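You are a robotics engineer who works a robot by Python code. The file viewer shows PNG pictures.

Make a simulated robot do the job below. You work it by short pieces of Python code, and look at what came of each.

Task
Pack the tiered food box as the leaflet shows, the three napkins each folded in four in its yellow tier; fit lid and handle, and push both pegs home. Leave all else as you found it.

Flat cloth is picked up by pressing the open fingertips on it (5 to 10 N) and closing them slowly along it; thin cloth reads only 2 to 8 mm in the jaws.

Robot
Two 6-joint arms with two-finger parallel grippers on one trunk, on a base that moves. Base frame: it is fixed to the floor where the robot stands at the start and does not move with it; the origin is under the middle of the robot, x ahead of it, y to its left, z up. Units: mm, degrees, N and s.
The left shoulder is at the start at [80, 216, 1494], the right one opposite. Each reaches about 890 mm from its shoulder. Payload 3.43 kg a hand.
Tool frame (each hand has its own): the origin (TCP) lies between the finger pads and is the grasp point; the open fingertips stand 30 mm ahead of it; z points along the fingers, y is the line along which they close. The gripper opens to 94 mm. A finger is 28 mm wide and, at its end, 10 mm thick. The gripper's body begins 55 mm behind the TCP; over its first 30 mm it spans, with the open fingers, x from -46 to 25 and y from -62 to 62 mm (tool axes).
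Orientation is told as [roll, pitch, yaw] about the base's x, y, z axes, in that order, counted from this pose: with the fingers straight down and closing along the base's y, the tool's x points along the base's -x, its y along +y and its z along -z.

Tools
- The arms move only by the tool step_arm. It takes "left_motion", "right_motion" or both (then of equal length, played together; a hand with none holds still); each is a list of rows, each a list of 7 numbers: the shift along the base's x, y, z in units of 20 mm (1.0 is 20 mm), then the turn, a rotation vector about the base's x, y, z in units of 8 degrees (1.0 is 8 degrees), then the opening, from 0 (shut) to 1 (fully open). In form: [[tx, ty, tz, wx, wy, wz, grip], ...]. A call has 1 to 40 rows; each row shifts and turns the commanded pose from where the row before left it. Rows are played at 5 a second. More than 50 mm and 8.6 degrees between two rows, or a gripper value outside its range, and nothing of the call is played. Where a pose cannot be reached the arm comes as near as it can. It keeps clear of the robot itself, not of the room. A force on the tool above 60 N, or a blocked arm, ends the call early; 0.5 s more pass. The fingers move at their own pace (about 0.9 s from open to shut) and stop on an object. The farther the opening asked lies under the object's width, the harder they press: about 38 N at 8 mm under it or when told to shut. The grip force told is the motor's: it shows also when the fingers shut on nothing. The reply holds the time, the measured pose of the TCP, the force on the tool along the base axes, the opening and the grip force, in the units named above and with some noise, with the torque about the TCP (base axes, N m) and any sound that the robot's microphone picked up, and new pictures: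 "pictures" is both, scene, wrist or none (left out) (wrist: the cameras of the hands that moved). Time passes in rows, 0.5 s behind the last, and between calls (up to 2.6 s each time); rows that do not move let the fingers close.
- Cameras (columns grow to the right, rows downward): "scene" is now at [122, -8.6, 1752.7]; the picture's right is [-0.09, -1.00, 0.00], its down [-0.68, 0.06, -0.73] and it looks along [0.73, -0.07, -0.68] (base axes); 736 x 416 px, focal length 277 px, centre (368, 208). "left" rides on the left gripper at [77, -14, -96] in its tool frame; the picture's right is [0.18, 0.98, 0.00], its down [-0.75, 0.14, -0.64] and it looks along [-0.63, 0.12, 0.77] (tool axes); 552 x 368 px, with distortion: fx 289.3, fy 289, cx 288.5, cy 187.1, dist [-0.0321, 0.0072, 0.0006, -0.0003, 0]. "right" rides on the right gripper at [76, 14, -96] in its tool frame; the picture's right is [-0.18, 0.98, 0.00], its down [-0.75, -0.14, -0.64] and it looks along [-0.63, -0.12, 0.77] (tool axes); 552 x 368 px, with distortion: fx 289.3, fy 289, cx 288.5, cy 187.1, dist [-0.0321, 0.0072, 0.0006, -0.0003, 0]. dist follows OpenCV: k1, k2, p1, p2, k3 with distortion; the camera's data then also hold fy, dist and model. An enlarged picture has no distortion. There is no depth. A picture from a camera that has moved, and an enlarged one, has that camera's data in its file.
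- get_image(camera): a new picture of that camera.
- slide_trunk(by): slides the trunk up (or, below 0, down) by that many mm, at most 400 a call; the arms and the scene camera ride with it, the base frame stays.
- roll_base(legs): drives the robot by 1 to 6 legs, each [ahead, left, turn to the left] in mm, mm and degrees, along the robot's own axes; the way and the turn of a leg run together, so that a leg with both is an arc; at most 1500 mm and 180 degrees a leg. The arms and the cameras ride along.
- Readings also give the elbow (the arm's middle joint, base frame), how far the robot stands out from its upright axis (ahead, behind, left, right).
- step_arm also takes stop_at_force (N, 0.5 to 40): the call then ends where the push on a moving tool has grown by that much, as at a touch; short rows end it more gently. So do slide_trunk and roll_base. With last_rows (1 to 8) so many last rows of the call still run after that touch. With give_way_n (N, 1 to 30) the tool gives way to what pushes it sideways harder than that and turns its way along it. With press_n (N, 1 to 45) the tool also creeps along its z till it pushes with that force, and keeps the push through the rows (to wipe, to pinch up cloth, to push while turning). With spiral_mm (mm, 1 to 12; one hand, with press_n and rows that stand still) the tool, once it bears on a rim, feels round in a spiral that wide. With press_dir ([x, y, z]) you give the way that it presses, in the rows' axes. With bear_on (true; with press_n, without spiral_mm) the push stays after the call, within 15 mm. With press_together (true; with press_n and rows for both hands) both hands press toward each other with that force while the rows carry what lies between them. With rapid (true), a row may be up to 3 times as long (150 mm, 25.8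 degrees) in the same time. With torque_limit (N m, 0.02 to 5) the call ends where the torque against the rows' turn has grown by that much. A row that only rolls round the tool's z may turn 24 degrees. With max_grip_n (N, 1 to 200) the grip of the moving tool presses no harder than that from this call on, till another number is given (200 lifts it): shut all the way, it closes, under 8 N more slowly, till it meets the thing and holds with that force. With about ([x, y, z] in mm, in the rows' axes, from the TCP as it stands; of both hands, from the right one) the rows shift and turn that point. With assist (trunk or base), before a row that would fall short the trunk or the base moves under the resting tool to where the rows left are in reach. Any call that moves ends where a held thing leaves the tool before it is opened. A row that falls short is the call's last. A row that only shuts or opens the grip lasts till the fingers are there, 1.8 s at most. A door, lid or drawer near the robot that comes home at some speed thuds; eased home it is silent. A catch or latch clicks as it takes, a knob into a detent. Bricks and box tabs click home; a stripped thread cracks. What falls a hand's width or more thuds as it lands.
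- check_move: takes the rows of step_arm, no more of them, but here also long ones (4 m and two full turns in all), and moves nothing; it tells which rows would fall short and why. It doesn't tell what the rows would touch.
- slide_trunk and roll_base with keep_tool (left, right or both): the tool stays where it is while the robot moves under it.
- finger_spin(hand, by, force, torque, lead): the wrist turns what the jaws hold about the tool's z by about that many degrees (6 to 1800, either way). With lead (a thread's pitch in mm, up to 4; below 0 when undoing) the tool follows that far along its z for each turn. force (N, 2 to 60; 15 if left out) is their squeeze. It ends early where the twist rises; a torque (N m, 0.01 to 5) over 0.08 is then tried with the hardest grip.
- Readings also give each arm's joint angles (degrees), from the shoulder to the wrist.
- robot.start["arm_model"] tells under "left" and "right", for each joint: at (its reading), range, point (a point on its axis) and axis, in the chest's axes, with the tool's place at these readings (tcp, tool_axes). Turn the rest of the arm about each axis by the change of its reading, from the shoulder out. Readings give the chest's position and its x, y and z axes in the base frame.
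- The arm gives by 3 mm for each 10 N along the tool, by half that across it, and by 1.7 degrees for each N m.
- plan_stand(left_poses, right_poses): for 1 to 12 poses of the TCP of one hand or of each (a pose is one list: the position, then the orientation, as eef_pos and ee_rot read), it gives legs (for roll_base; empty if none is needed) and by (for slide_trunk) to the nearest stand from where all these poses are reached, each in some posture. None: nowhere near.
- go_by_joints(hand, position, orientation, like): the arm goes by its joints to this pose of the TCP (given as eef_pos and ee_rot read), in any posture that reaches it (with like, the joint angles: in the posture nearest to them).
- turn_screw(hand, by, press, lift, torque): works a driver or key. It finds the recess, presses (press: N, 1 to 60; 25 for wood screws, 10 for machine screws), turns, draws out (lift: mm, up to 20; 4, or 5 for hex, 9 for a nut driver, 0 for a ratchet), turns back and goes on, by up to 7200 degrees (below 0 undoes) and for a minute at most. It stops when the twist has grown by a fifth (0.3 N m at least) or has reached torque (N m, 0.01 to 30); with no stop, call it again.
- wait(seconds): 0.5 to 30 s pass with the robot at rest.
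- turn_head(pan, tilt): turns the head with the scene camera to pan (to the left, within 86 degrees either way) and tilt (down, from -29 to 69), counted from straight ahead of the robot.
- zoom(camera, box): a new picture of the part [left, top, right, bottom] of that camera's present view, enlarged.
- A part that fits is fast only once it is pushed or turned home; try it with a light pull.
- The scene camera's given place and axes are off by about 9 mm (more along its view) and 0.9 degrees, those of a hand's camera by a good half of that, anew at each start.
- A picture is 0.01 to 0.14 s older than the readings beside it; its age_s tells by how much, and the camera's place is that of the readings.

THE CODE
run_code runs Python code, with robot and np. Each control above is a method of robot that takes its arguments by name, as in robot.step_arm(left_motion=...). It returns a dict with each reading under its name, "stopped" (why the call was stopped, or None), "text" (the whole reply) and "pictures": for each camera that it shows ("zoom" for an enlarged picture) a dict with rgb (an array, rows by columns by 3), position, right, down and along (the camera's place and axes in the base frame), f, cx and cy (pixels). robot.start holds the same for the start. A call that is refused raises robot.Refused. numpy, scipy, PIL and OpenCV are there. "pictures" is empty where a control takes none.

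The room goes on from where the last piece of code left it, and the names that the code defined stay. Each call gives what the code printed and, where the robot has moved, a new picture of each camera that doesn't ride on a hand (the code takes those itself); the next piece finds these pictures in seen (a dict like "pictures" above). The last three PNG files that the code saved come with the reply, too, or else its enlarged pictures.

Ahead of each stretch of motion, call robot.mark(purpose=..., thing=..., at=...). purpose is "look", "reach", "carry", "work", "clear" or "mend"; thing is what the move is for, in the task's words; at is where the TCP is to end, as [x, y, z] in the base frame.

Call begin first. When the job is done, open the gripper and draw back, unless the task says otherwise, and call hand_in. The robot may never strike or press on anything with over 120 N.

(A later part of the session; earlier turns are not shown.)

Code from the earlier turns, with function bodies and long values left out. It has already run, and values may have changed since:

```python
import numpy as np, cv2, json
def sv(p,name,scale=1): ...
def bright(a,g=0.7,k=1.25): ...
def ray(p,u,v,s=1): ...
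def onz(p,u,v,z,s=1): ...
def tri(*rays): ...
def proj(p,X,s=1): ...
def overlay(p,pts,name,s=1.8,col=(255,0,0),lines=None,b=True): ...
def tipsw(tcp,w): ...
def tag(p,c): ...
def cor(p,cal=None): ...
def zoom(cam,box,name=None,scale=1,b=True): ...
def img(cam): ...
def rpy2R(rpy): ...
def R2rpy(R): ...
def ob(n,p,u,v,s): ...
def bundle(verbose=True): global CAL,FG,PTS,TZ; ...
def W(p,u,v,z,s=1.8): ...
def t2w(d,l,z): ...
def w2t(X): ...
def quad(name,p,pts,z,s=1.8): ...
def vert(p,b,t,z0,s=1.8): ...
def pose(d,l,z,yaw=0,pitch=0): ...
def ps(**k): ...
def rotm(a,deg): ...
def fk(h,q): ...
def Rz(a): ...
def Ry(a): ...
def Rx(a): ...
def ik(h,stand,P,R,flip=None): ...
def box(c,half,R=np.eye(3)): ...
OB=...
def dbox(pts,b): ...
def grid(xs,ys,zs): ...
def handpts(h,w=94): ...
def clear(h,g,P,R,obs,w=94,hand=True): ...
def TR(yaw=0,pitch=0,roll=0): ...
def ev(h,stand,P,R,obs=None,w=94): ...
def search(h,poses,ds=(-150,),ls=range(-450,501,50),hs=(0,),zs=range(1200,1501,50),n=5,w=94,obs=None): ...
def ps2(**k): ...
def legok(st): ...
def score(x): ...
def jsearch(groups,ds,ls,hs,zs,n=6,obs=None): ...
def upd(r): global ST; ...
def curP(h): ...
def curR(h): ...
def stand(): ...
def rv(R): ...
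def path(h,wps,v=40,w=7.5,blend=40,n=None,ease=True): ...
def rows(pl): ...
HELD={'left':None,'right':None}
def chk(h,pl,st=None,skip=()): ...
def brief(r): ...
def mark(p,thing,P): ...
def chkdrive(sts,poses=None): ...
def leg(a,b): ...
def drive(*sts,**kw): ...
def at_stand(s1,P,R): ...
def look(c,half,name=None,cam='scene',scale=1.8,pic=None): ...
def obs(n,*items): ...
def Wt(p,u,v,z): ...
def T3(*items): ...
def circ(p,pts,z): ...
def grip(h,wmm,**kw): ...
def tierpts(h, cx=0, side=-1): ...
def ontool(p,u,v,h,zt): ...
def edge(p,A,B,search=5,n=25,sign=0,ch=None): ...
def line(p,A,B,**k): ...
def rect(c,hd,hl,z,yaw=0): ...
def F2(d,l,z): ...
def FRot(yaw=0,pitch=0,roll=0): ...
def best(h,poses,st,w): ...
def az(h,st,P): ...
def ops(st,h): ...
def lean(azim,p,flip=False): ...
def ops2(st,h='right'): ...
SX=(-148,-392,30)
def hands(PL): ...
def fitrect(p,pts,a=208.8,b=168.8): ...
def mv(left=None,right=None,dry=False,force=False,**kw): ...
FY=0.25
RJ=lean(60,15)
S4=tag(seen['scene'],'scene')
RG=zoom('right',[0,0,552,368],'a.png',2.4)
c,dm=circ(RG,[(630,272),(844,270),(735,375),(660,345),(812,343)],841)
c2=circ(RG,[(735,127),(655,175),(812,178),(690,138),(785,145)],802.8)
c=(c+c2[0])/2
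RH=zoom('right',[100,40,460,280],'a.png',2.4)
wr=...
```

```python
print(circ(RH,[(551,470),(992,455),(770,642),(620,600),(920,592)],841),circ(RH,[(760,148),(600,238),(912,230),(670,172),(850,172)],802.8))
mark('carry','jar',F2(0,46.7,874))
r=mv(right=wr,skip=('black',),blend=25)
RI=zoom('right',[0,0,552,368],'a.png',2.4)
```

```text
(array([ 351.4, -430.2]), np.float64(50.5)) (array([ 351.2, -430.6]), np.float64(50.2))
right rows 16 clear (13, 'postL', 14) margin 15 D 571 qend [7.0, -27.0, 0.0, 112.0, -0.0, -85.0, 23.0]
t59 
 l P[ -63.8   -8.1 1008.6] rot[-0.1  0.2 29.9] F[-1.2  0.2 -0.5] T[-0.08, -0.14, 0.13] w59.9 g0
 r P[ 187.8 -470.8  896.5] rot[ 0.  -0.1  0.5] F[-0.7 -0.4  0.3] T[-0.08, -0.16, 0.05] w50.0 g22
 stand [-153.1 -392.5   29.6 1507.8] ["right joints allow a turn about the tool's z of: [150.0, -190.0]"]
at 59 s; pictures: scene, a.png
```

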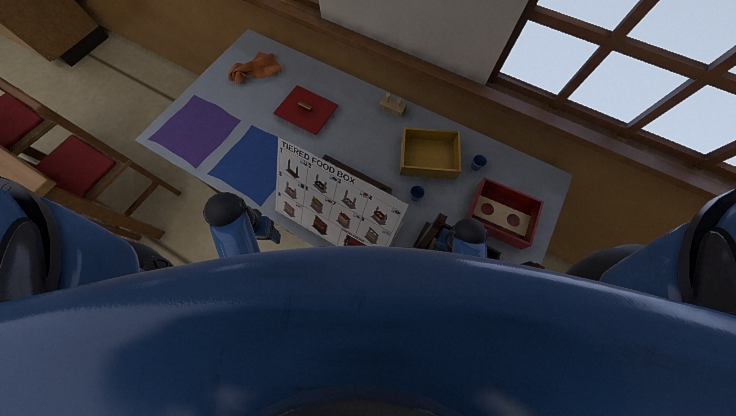

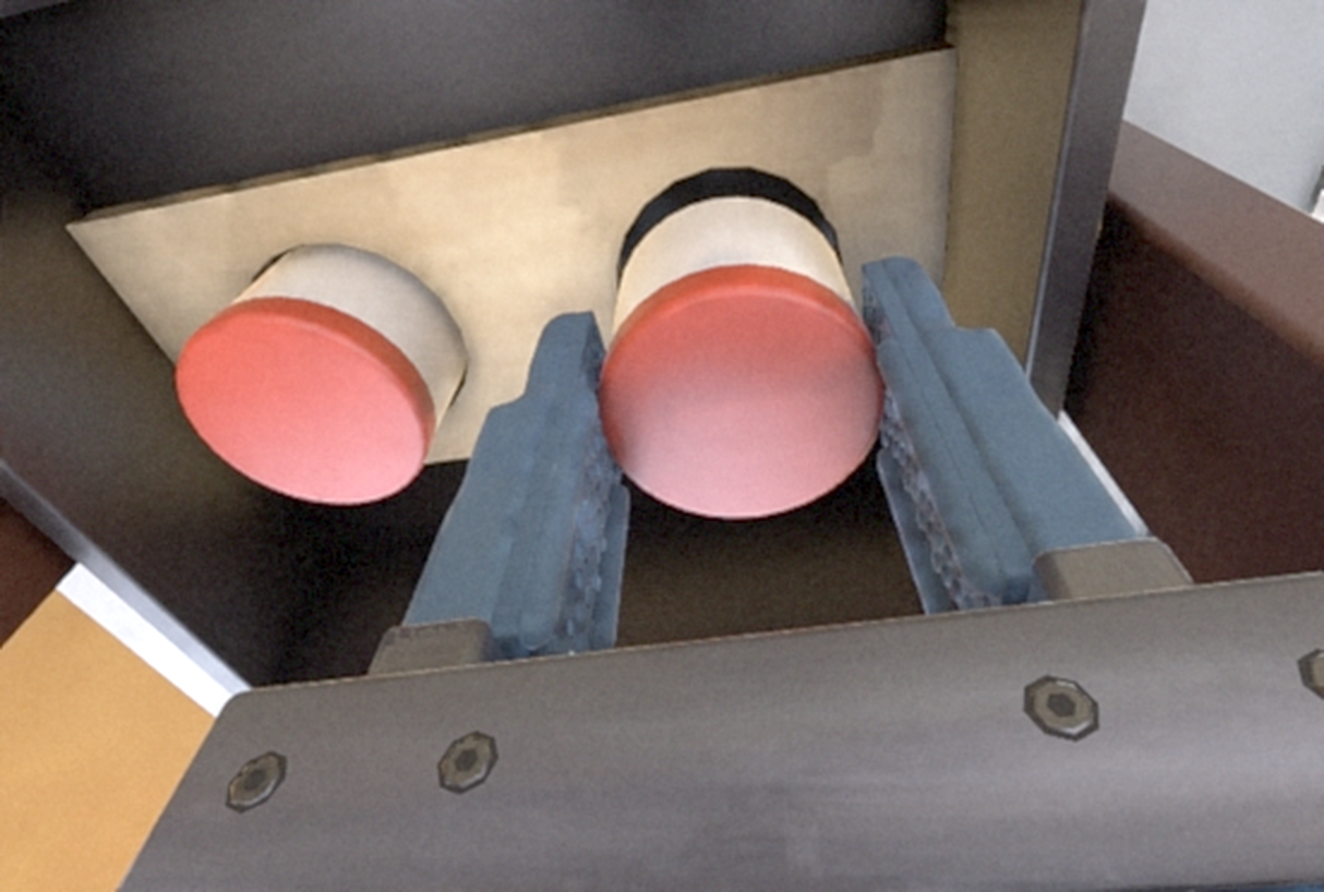

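```python
h_=circ(RI,[(617,275),(625,238),(645,207),(675,182),(710,168),(750,168),(790,181),(815,204),(836,235)],838.5)
j_=circ(RI,[(618,290),(635,250),(675,212),(735,196),(790,209),(825,240),(843,275)],curP('right')[2]-45.7); print(h_,j_)
e=h_[0]-j_[0]; print(e)
assert np.linalg.norm(e)<3
p=curP('right')+[*e,0]
r=mv(right=[(p+[0,0,-6],None,None),(p+[0,0,-27],None,None)],v=4,ease=False,blend=0,stop_at_force=7,quiet=True,skip=('black',))
RJ_=zoom('right',[0,0,552,368],'a.png',2.4)
```

```text
(array([ 186.9, -470.5]), np.float64(52.3)) (array([ 187.8, -470.7]), np.float64(50.2))
[-0.9  0.2]
t61 STOPPED: stopped in row 7 (right hand): the force on the tool changed by as much as was asked; the commanded pose now lies on the row's line, as far along as the tool got 
 l P[ -63.4   -8.1 1008.5] rot[-0.1  0.2 29.9] F[-1.8 -0.  -1.5] T[-0.16, -0.15, 0.16] w59.9 g0
 r P[ 187.3 -470.4  876.4] rot[0.  0.  0.5] F[-0.1 -1.3 -1.2] T[-0.07, -0.22, 0.06] w50.0 g22
 stand [-152.6 -392.5   29.6 1507.7] ["right joints allow a turn about the tool's z of: [150.0, -190.0]", "stopped in row 7 (right hand): the force on the tool changed by as much as was asked; the commanded pose now lies on the row's line, as far along as the tool got"]
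at 61 s; pictures: scene, a.png
```

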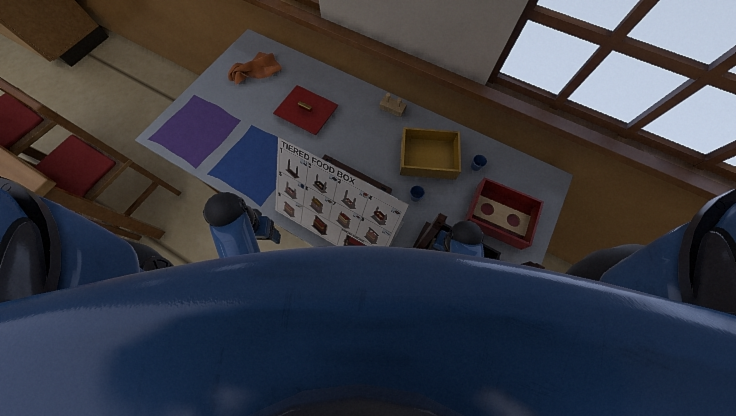

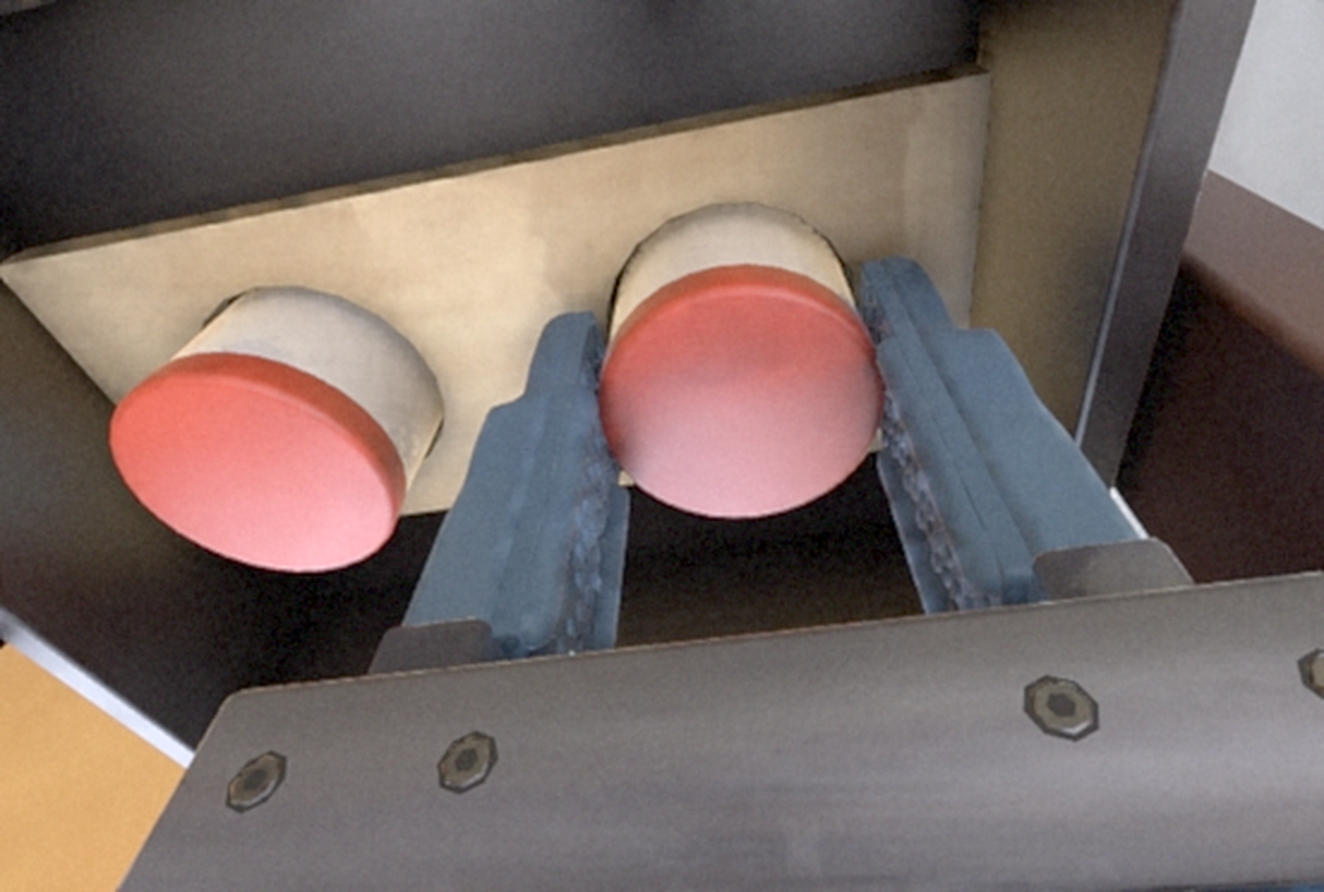

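```python
HELD['right']=None
mark('clear','jar',F2(0,46.7,950))
r=grip('right',57)
RR=Rz(4.65)@TR(90,0,-12)
p=curP('right')
wr=[(p+[0,0,62],None,None,25),((255,-510,965),TR(35,0,-4),44),((340,-575,950),RR,40),((345,-596.6,915),RR,40,25)]
PL=mv(right=wr,dry=True,skip=('black',),blend=25)
st=stand()
for P,R in[((345,-596.6,857),RR),((345,-596.6,950),RR),(F2(40,0,950),FRot(90,0,-12)),(F2(0,0,950),FRot(90,0,-12)),(F2(-81,0,950),FRot(90,0,-12)),(F2(-81,0,936),FRot(90,0,-12))]:
    print(ev('right',st,P,R,None,14))
```

```text
t61 
 l P[ -63.9   -8.1 1008.6] rot[-0.1  0.2 29.9] F[-1.4  0.5 -0.8] T[-0.22, -0.11, 0.13] w59.9 g0
 r P[ 187.1 -470.4  876.4] rot[ 0.  -0.1  0.6] F[-0.3 -1.3  0. ] T[-0.02, -0.19, 0.17] w57.0 g0
 stand [-153.3 -392.4   29.6 1507.8] ["right joints allow a turn about the tool's z of: [150.0, -190.0]"]
right rows 18 clear (12, 'postL', 0) margin 14 D 506 qend [32.0, -6.0, 0.0, 97.0, -12.0, -90.0, -97.0]
every row is in reach
{'q': [32.0, -4.0, 0.0, 85.0, -12.0, -80.0, -95.0], 'm': 35, 'c': 23, 'k': 'black', 'D': 552}
{'q': [32.0, -6.0, 0.0, 104.0, -12.0, -96.0, -99.0], 'm': 19, 'c': 34, 'k': 'tenR', 'D': 479}
{'q': [12.0, -22.0, 0.0, 118.0, -12.0, -99.0, -74.0], 'm': 16, 'c': 28, 'k': 'postR', 'D': 417}
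{'q': [8.0, -29.0, 0.0, 121.0, -11.0, -97.0, -70.0], 'm': 18, 'c': 28, 'k': 'postR', 'D': 399}
{'q': [-8.0, -41.0, 0.0, 127.0, -10.0, -94.0, -53.0], 'm': 20, 'c': 38, 'k': 'postL', 'D': 373}
{'q': [-8.0, -40.0, 0.0, 124.0, -10.0, -91.0, -52.0], 'm': 23, 'c': 38, 'k': 'postL', 'D': 386}
at 61 s; pictures: scene
```

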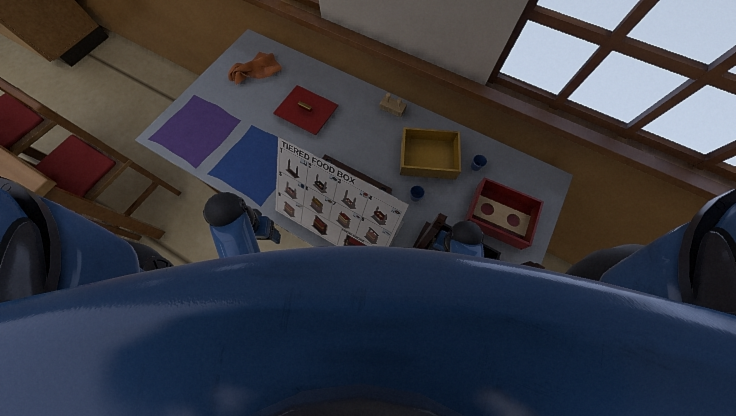

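```python
def test(h,wps,**k): 
    pl=path(h,wps,v=50,w=8.5,**k); rr=rows(pl); print(len(rr),robot.check_move(**{h+'_motion':rr[:40]})['text'])
test('right',wr+[((345,-596.6,857),RR,None),((345,-596.6,955),RR,None),(F2(40,0,955),FRot(90,0,-12),None),(F2(-81,0,950),None,None),(F2(-81,0,936),None,None)],blend=5)
mark('reach','red tier',(345,-596.6,857))
r=mv(right=wr,skip=('black',),blend=25)
RK=zoom('right',[0,0,552,368],'a.png',2.4)
```

```text
26 every row is in reach
right rows 18 clear (12, 'postL', 0) margin 14 D 506 qend [32.0, -6.0, 0.0, 97.0, -12.0, -90.0, -97.0]
t65 
 l P[ -63.8   -8.1 1008.6] rot[-0.1  0.1 29.9] F[-1.   0.5 -0.7] T[-0.24, -0.07, 0.14] w59.9 g0
 r P[ 344.9 -596.6  914.4] rot[ 0.1 12.2 94.4] F[-0.1  1.4  1.2] T[-0.05, 0.08, 0.02] w38.9 g0
 stand [-153.2 -392.5   29.6 1507.8] ["right joints allow a turn about the tool's z of: [270.0, -70.0]"]
at 65 s; pictures: scene, a.png
```

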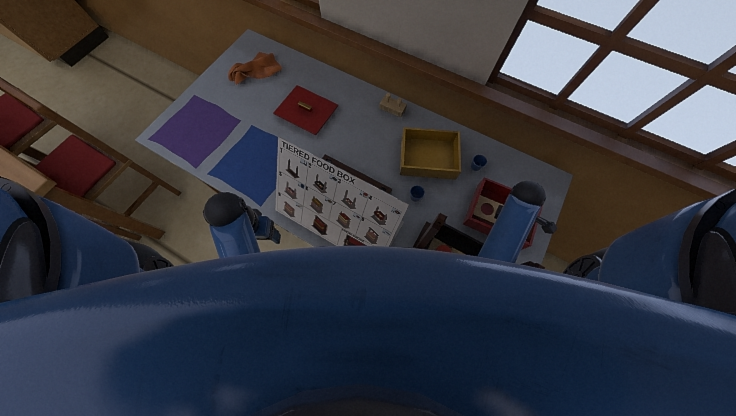

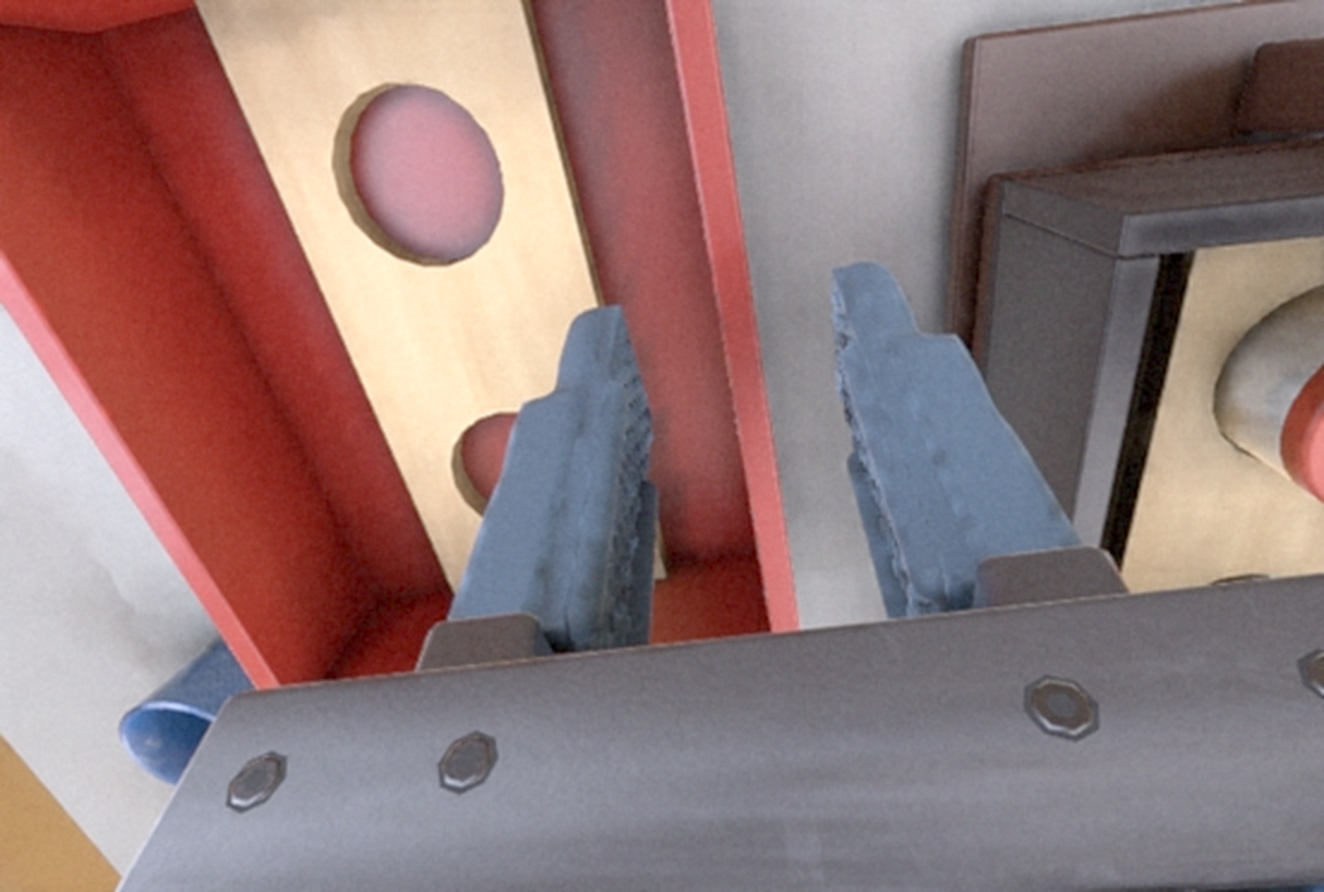

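```python
a=Wt(RK,711,0,870.5); b=Wt(RK,799,628,870.5); c=Wt(RK,666,0,870.5); d=Wt(RK,771,631,870.5)
print(a,b,c,d,np.degrees(np.arctan2(*(a-b)[[0,1]]*[1,-1])),np.degrees(np.arctan2(*(c-d)[[0,1]]*[1,-1])))
print('hole',circ(RK,[(333,160),(345,115),(400,83),(460,105),(502,175),(485,243),(435,266),(365,232)],823.5),'black RR',Wt(RK,1126,212,886),F2(84.4,-104.4,886))
mid=(a+b+c+d)/4; u=(a-b)/np.linalg.norm(a-b); g=mid+u*((np.array([345,-596.6,870.5])-mid)@u); print(g)
```

```text
[ 345.8 -663.5  870.5] [ 334.5 -513.2  870.5] [ 353.9 -664.4  870.5] [ 342.4 -512.6  870.5] 4.315433521267216 4.346879781608751
hole (array([ 428.4, -636.7]), np.float64(45.8)) black RR [ 273.9 -621.9  886. ] [ 273.2 -621.9  886. ]
[ 344.8 -596.6  870.5]
at 65 s; pictures: none, as the robot has not moved
```

```python
RR=Rz(4.45)@TR(90,0,-12)
r=mv(right=[((344.8,-596.6,885),RR,34),((344.8,-596.6,857),None,28)],v=20,quiet=True,skip=('black',))
r=grip('right',0,max_grip_n=200)
RL=zoom('right',[0,0,552,368],'a.png',2.4)
def attach(h,c,yaw,ztop):
    "tier's pose in the tool frame"
    R=curR(h); P=curP(h); return R.T@(np.r_[c,ztop]-P), R.T@Rz(yaw)
TC,TRt=attach('right',(425.1,-590.3),4.45,870.5); print(TC)
def tier_tcp(c,R=None):
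    R=Rz(FY) if R is None else R; Rt=R@TRt.T; return np.array(c)-Rt@TC, Rt
HELD['right']=grid(np.linspace(-84.4,84.4,9),np.linspace(-104.4,104.4,7),[0,-30,-64])@TRt.T+TC
p=curP('right')
wr=[(p+[0,0,60],None,None,25),(*tier_tcp((410,-570,966),Rz(3)),None),(*tier_tcp(F2(125,0,968)),None,20)]
PL=mv(right=wr,dry=True,blend=25)
```

```text
t67 
 l P[ -63.8   -8.1 1008.6] rot[-0.1  0.2 29.9] F[-1.1  0.5 -0.8] T[-0.24, -0.09, 0.13] w59.9 g0
 r P[ 344.9 -596.7  857.2] rot[-0.2 12.1 94.4] F[0.4 1.  1.9] T[-0.02, -0.05, 0.11] w28.1 g0
 stand [-153.2 -392.5   29.6 1507.8] ["right joints allow a turn about the tool's z of: [260.0, -70.0]"]
t67 
 l P[ -63.8   -8.1 1008.6] rot[-0.1  0.2 29.9] F[-1.1  0.5 -0.7] T[-0.25, -0.08, 0.13] w59.9 g0
 r P[ 344.9 -596.7  856.9] rot[-0.2 12.1 94.4] F[0.2 0.9 1.6] T[0.0, 0.01, 0.21] w12.2 g38
 stand [-153.2 -392.5   29.6 1507.8] ["right joints allow a turn about the tool's z of: [260.0, -70.0]"]
[  2.6 -80.5 -13.1]
right rows 11 clear (17, 'held-black', 8) margin 16 D 552 qend [12.0, -22.0, 0.0, 118.0, -12.0, -99.0, -74.0]
every row is in reach
at 67 s; pictures: scene, a.png
```

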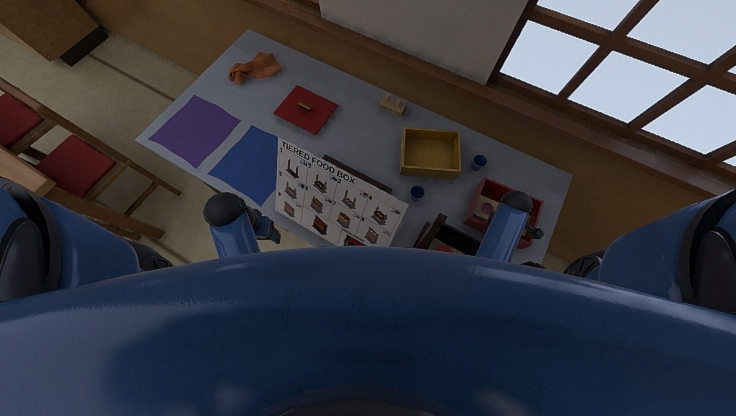

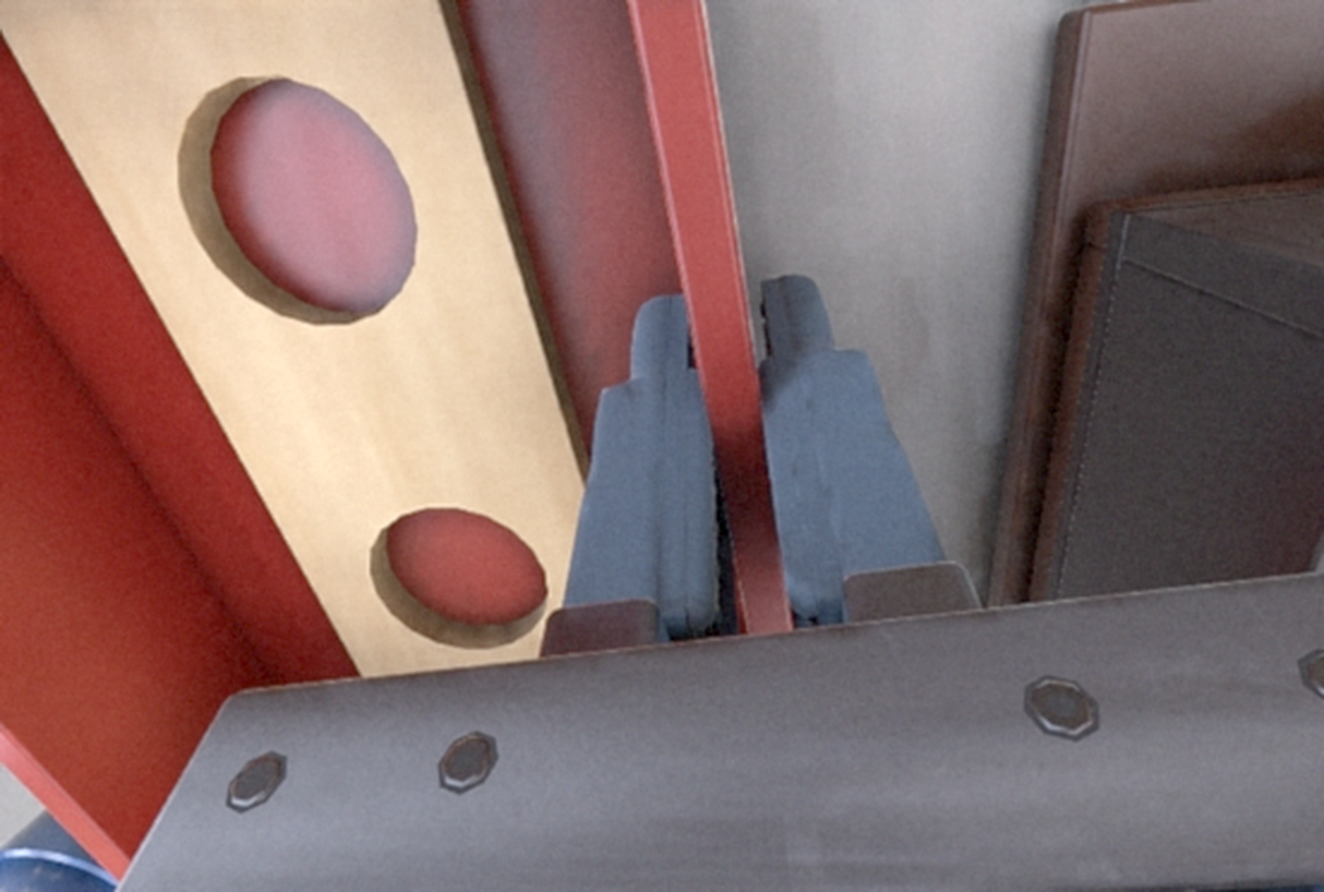

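```python
mark('carry','red tier',F2(-81,0,936))
r=mv(right=wr,blend=25)
U2=look((290,-517,950),210,'a.png')
RM=zoom('right',[0,0,552,368],'b.png',2.4)
```

```text
right rows 11 clear (17, 'held-black', 8) margin 16 D 552 qend [12.0, -22.0, 0.0, 118.0, -12.0, -99.0, -74.0]
t70 
 l P[ -63.5   -8.1 1008.6] rot[-0.1  0.2 29.9] F[-0.1  1.6 -0.8] T[-0.4, 0.1, 0.17] w59.9 g0
 r P[ 232.8 -517.6  954.5] rot[ 0.3 11.8 90.4] F[ 1.7 -0.5 -3. ] T[0.26, 0.39, -0.14] w12.2 g38
 stand [-152.8 -392.5   29.6 1507.8] ["right joints allow a turn about the tool's z of: [240.0, -90.0]"]
at 70 s; pictures: scene, a.png, b.png
```

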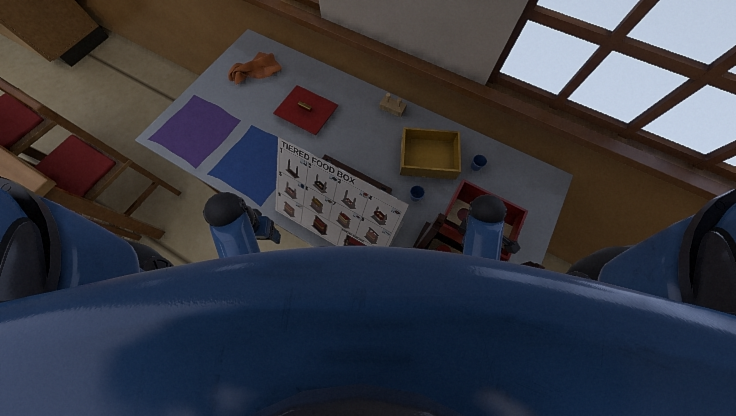

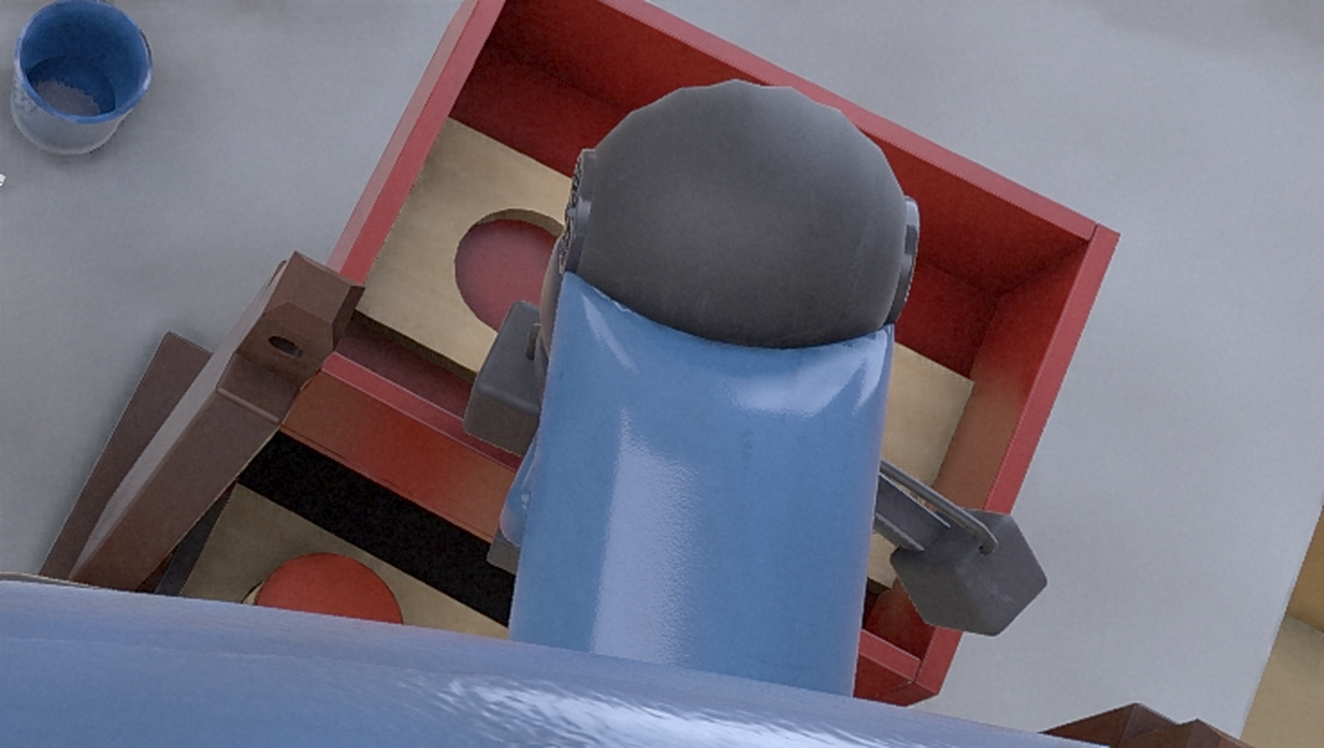

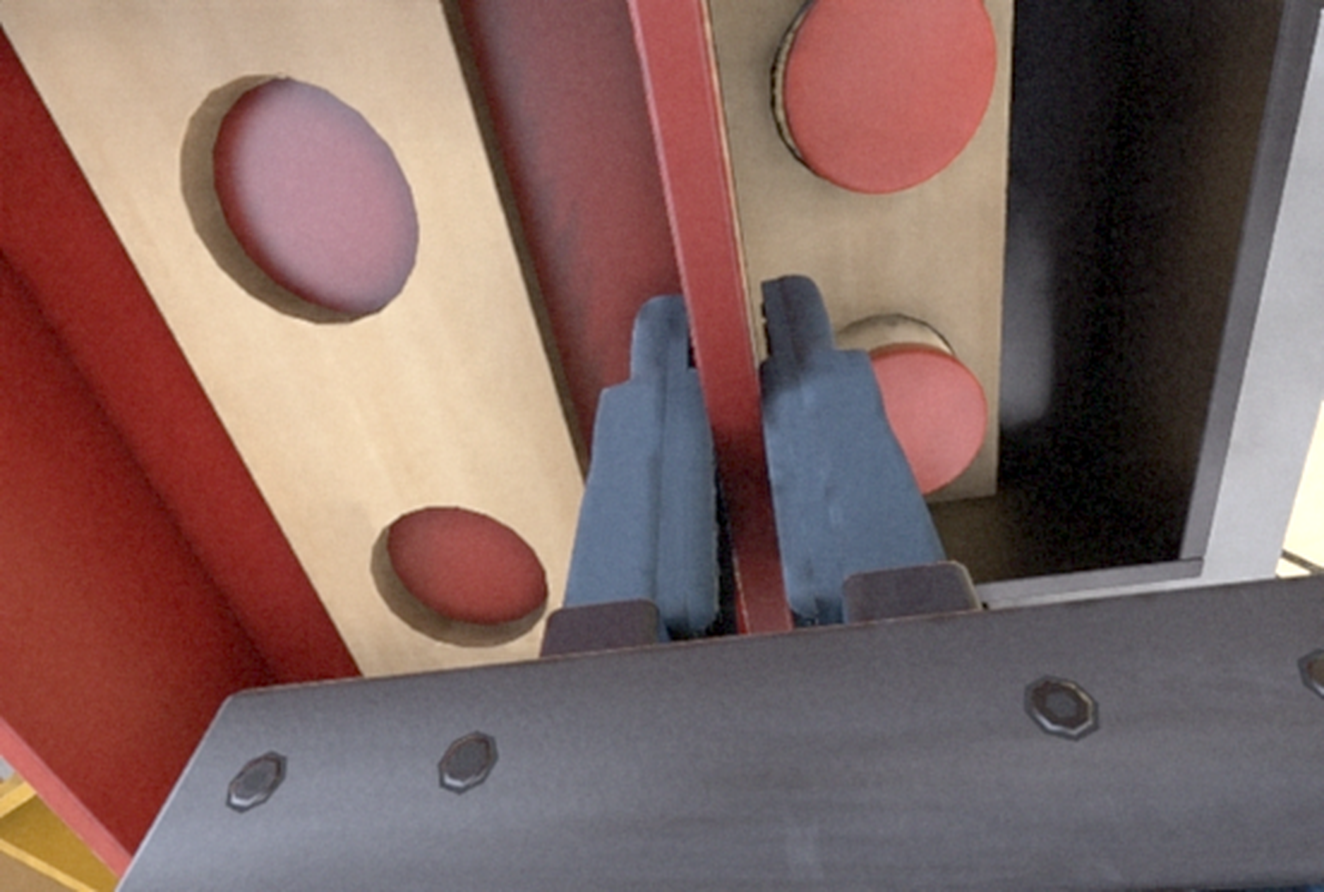

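```python
def tier_now():
    R=curR('right'); c=curP('right')+R@TC; Q=R@TRt; return c,Q
c,Q=tier_now(); print(c,rv(Q),'expected FR',c+Q@[84.4,-104.4,0],'NR',c+Q@[-84.4,-104.4,0])
print('seen FR',Wt(U2,1120,236,(c+Q@[84.4,-104.4,0])[2]),'NR',Wt(U2,938,694,c[2]))
print('left edge',line(U2,(260,-413,c[2]),(360,-413,c[2]),search=6),'right',line(U2,(310,-622,c[2]),(390,-622,c[2]),search=5),'far',line(U2,(398,-550,c[2]-1),(398,-615,c[2]-1),search=6))
print('black FL',Wt(RM,1201,577,886),F2(-84.4,104.4,886))
print('cam',curP('right')+curR('right')@[76,14,-96],[Wt(U2,1046,585,z) for z in(1060,1075,1090)],'hole L',Wt(U2,285,347,1101.4))
```

```text
[ 313.3 -516.9  967.4] [0.3 0.5 0.3] expected FR [ 398.4 -620.8  966.1] NR [ 229.6 -621.9  967.6]
seen FR [ 398.5 -620.8  966.1] NR [ 231.1 -622.   967.4]
left edge ([260.0, -412.6], [360.0, -411.7], np.float64(0.5), 0.03) right ([310.0, -621.3], [390.0, -620.5], np.float64(0.63), 0.02) far ([399.0, -550.0], [399.1, -615.0], np.float64(0.15), 0.06)
black FL [ 103.  -412.8  886. ] [ 103.4 -413.9  886. ]
cam [ 219.7 -572.4 1064.1] [array([ 235.7, -604.2, 1060. ]), array([ 228.7, -598.7, 1075. ]), array([ 221.7, -593.1, 1090. ])] hole L [ 176.8 -398.9 1101.4]
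at 70 s; pictures: none, as the robot has not moved
```

```python
r=mv(right=[(*tier_tcp(F2(100,0,967)),None,12),(*tier_tcp(F2(20,0,966)),None),(*tier_tcp(F2(0,0,962)),None,10)],v=16,blend=10)
c,Q=tier_now(); print(c,rv(Q))
U3=look((230,-517,950),190,'a.png')
RN=zoom('right',[0,0,552,368],'b.png',2.4)
```

```text
right rows 11 clear (4, 'held-postR', 3) margin 15 D 416 qend [-8.0, -41.0, 0.0, 126.0, -10.0, -93.0, -52.0]
t72 
 l P[ -63.7   -8.2 1008.6] rot[-0.1  0.2 29.9] F[-0.1  1.7 -0.7] T[-0.41, 0.09, 0.17] w59.9 g0
 r P[ 107.5 -518.6  948.8] rot[-0.6 11.9 90.2] F[ 1.3 -0.1 -2.8] T[0.04, 0.46, -0.12] w12.2 g38
 stand [-153.1 -392.7   29.6 1507.8] ["right joints allow a turn about the tool's z of: [220.0, -120.0]"]
[ 187.8 -518.   962.9] [ 0.2 -0.4  0.3]
at 73 s; pictures: scene, a.png, b.png
```

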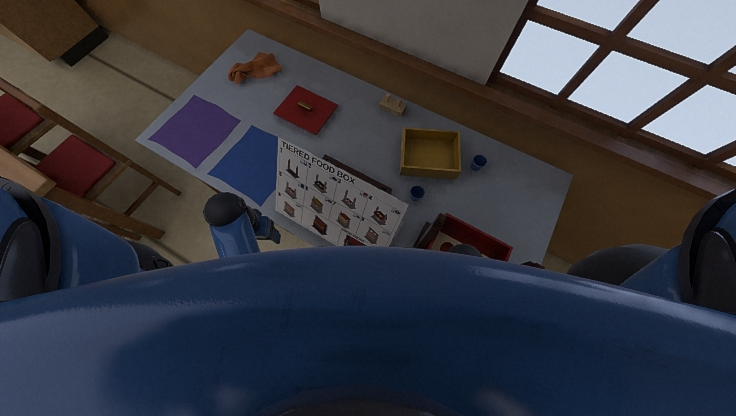

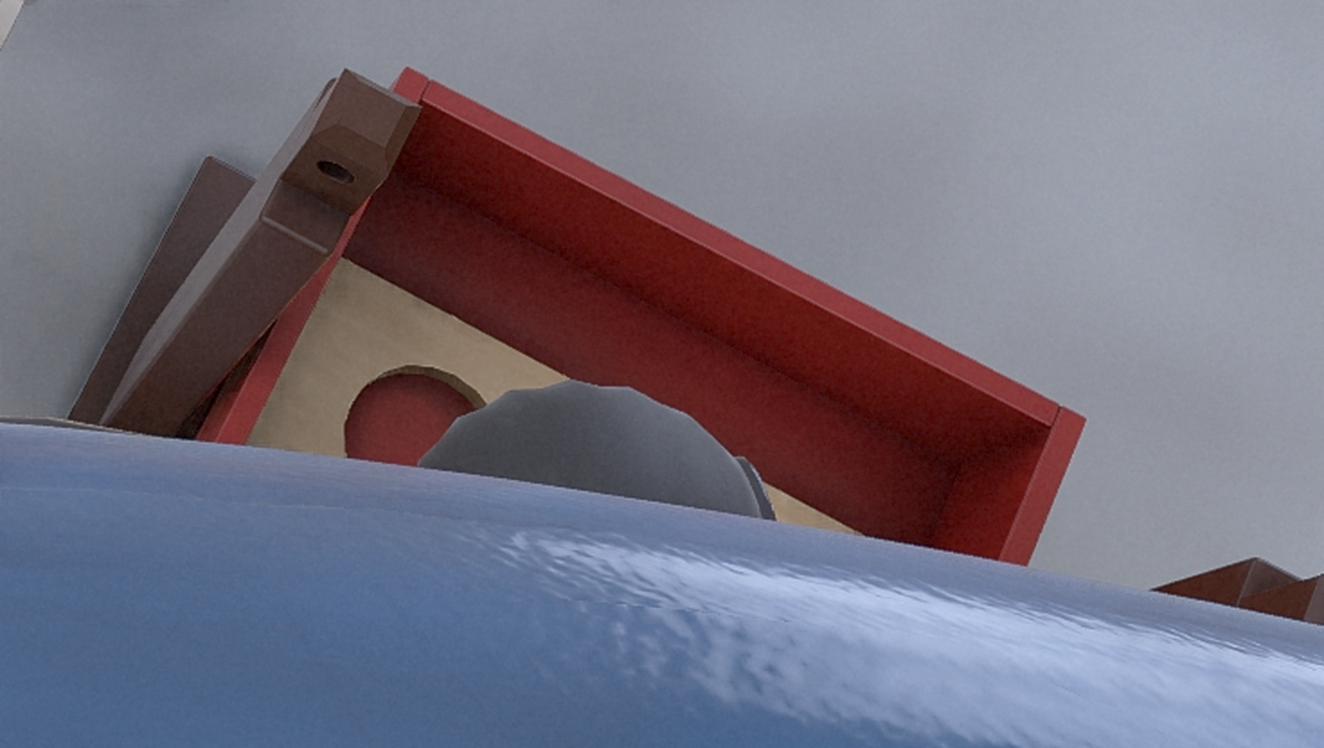

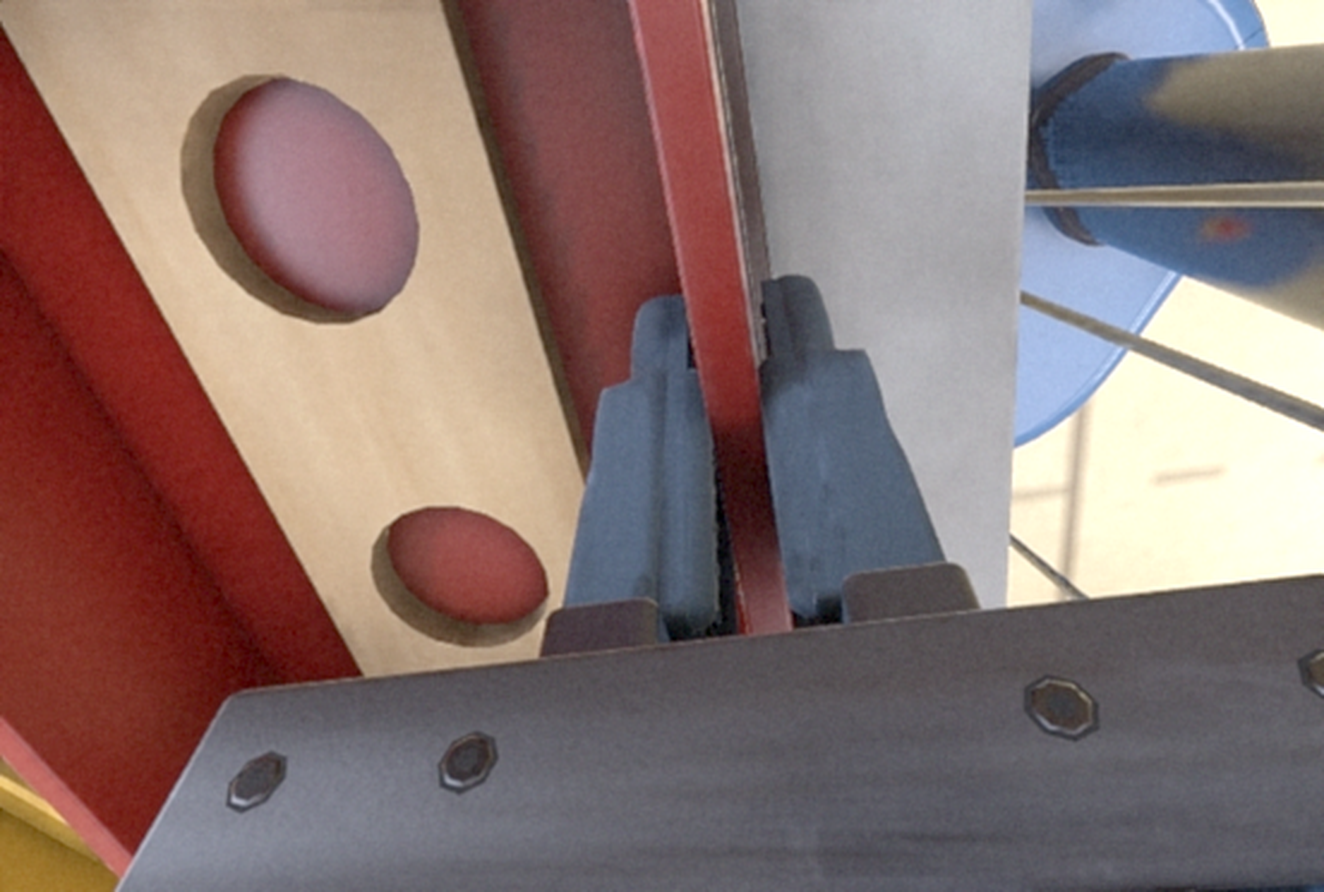

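```python
a=Wt(U3,407,68,963.3); b=Wt(U3,1086,420,963); print(a,b,F2(84.4,104.4,0),F2(84.4,-104.4,0),'hole',Wt(U3,335,171,1101.4))
e=(F2(84.4,0,0)-(a+b)/2)[:2]; print(e)
assert np.linalg.norm(e)<1.5
r=mv(right=[(curP('right')+[0,0,-19],None,None)],v=3,ease=False,stop_at_force=7,quiet=True,skip=('black',))
c,Q=tier_now(); print(c,rv(Q))
```

```text
[ 272.1 -413.4  963.3] [ 273.2 -621.7  963. ] [ 272.2 -413.1    0. ] [ 273.2 -621.9    0. ] hole [ 177.  -398.9 1101.4]
[0.1 0. ]
t74 STOPPED: stopped in row 6 (right hand): the force on the tool changed by as much as was asked; the commanded pose now lies on the row's line, as far along as the tool got 
 l P[ -63.7   -8.1 1008.5] rot[-0.1  0.2 29.9] F[-0.3  2.5 -0.7] T[-0.51, 0.1, 0.18] w59.9 g0
 r P[ 106.8 -518.9  937. ] rot[-0.7 12.1 90.2] F[ 1.   1.2 -0.3] T[-0.18, 0.25, -0.06] w12.2 g38
 stand [-152.9 -392.5   29.6 1507.7] ["right joints allow a turn about the tool's z of: [220.0, -120.0]", "stopped in row 6 (right hand): the force on the tool changed by as much as was asked; the commanded pose now lies on the row's line, as far along as the tool got"]
[ 187.1 -518.2  951.3] [ 0.  -0.5  0.4]
at 74 s; pictures: scene
```

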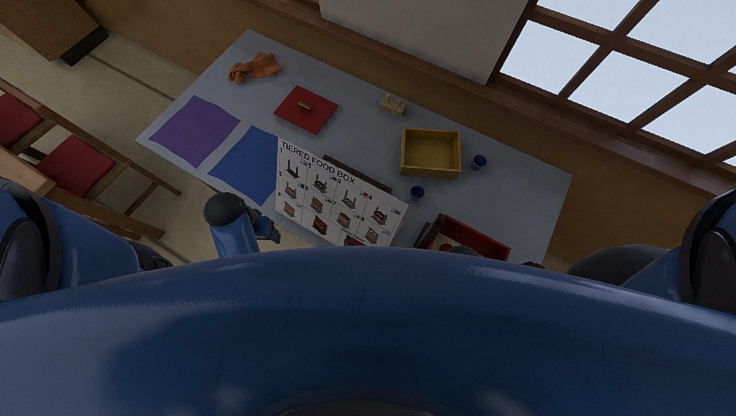

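```python
HELD['right']=None
mark('clear','red tier',F2(-81,0,1000))
r=grip('right',34)
OB['black']=box(F2(0,0,878),(84.5,104.5,72),Rz(FY))
OB['yellow']=box((511.5,-270.5,836),(84.5,104.5,34),Rz(25.3))
st=stand()
def cuppose(c,a,p,top=843.5):
    R=lean(a,p); return np.r_[c,top]-9*R[:,2],R
for nm,c,As,Ps in[('B',(344.8,-303.2),(60,75,90,105,120),(20,28,35,42)),('A',(574,-444),(-10,10,30),(15,20,25,30))]:
    for a in As:
        print(nm,a,[(p,e and (e['c'],e['k'],e['m'],e['D'])) for p in Ps for e in [ev('right',st,*cuppose(c,a,p),None,66)]])
for s in(1,-1):
    print([(p,e and (e['c'],e['k'],e['m'],e['q'])) for p in(25,35) for e in [ev('right',st,*cuppose(F2(0,s*46.7,0)[:2],0,p,935),{k:v for k,v in OB.items() if k!='black'},58)]])
```

```text
t75 
 l P[ -63.8   -8.1 1008.5] rot[-0.1  0.2 29.9] F[-0.3  2.4 -0.7] T[-0.5, 0.09, 0.18] w59.9 g0
 r P[ 107.9 -518.2  936.7] rot[-0.6 12.1 90.2] F[0.2 1.1 1.4] T[-0.01, 0.07, -0.15] w34.0 g0
 stand [-153.2 -392.4   29.6 1507.8] ["right joints allow a turn about the tool's z of: [220.0, -120.0]"]
B 60 [(20, (-27, 'postL', 54, 571)), (28, (-15, 'postL', 62, 568)), (35, (-19, 'black', 60, 570)), (42, (-23, 'black', 58, 575))]
B 75 [(20, (-15, 'postL', 50, 578)), (28, (-3, 'postL', 55, 577)), (35, (1, 'black', 59, 581)), (42, (0, 'black', 62, 589))]
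B 90 [(20, (-11, 'postL', 46, 588)), (28, (4, 'postL', 48, 590)), (35, (18, 'postL', 50, 597)), (42, (22, 'black', 51, 607))]
B 105 [(20, (-8, 'postL', 41, 599)), (28, (7, 'postL', 42, 606)), (35, (20, 'postL', 42, 615)), (42, (29, 'yellow', 41, 628))]
B 120 [(20, (-6, 'postL', 37, 611)), (28, (6, 'postL', 36, 622)), (35, (18, 'postL', 35, 635)), (42, (26, 'yellow', 35, 651))]
A -10 [(15, None), (20, (24, 'yellow', 29, 675)), (25, (22, 'yellow', 35, 669)), (30, (16, 'yellow', 38, 665))]
A 10 [(15, None), (20, (24, 'yellow', 32, 672)), (25, (23, 'yellow', 38, 665)), (30, (23, 'yellow', 42, 659))]
A 30 [(15, None), (20, (27, 'yellow', 29, 676)), (25, (28, 'yellow', 35, 669)), (30, (28, 'yellow', 38, 665))]
[(25, (13, 'postL', 24, [-13.0, -41.0, 0.0, 123.0, -19.0, -65.0, 48.0])), (35, (13, 'postL', 23, [-29.0, -43.0, 0.0, 120.0, -34.0, -62.0, 71.0]))]
[(25, (12, 'postR', 22, [47.0, -44.0, 0.0, 124.0, 9.0, -56.0, -21.0])), (35, (12, 'postR', 18, [59.0, -48.0, 0.0, 121.0, 24.0, -44.0, -42.0]))]
at 75 s; pictures: scene
```

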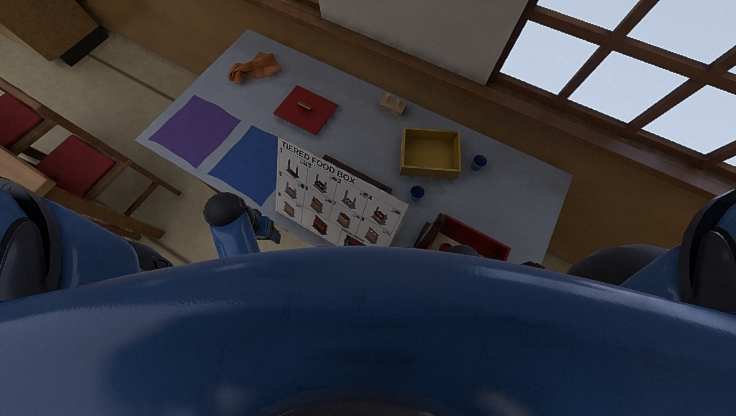

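```python
PA,RA_=cuppose((574,-444),22,25)
p=curP('right')
wr=[(p+[0,0,62],None,None,25),(F2(10,0,1030),lean(35,12),50),((380,-505,1000),RA_,66),(PA-55*RA_[:,2],RA_,68,30)]
mark('reach','cup',PA)
r=mv(right=wr,blend=30,skip=('black',))
RO=zoom('right',[100,0,460,240],'a.png',2.4)
U4=look((230,-517,940),190,'b.png')
```

```text
right hand would fall short: row 7, 8, 9, 10, 11, 12, 13, 14, 15 (row 7: the arm would meet the robot's body; short by 10.0 mm and 6.0 degrees; another posture of the arm reaches the last pose; with assist the robot looks for a place from which the rows are in reach)
Traceback (most recent call last):
  File "code67", line 6, in <module>
    r=mv(right=wr,blend=30,skip=('black',))
  File "code52", line 20, in mv
    if 'every row is in reach' not in t: print(t); raise RuntimeError('not moved')
                                                   ^^^^^^^^^^^^^^^^^^^^^^^^^^^^^^^
RuntimeError: not moved
at 75 s; pictures: scene
```

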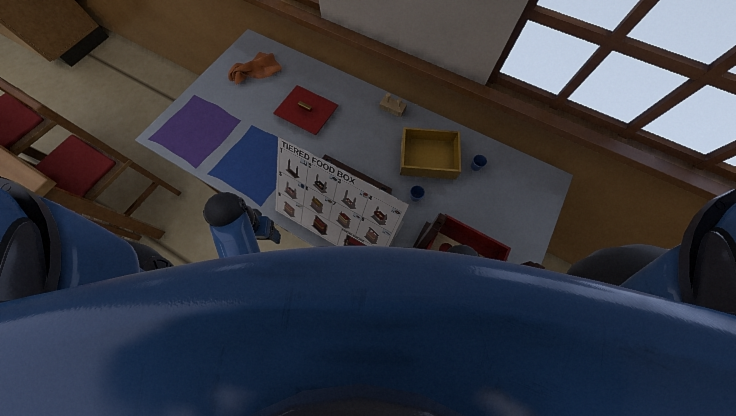

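```python
wr=[(p+[4,0,60],None,None,25),(F2(25,4,1010),FRot(70,0,-10),46),((390,-490,995),lean(30,18),66),(PA-55*RA_[:,2],RA_,68,30)]
r=mv(right=wr,blend=30)
RO=zoom('right',[100,0,460,240],'a.png',2.4)
U4=look((230,-517,940),190,'b.png')
```

```text
right rows 19 clear (-16, 'black', 0) margin 8 D 615 qend [23.0, 17.0, 0.0, 64.0, 8.0, -57.0, -18.0]
t79 
 l P[ -63.6   -8.1 1008.5] rot[-0.1  0.2 29.9] F[-0.1 -0.6 -1.1] T[-0.17, 0.07, 0.11] w59.9 g0
 r P[ 549.5 -454.7  902.2] rot[  0.1 -24.8  21.9] F[-0.9 -0.  -1.2] T[-0.2, -0.27, 0.18] w68.1 g0
 stand [-152.9 -392.5   29.6 1507.8] ["right joints allow a turn about the tool's z of: [190.0, -150.0]"]
at 79 s; pictures: scene, a.png, b.png
```

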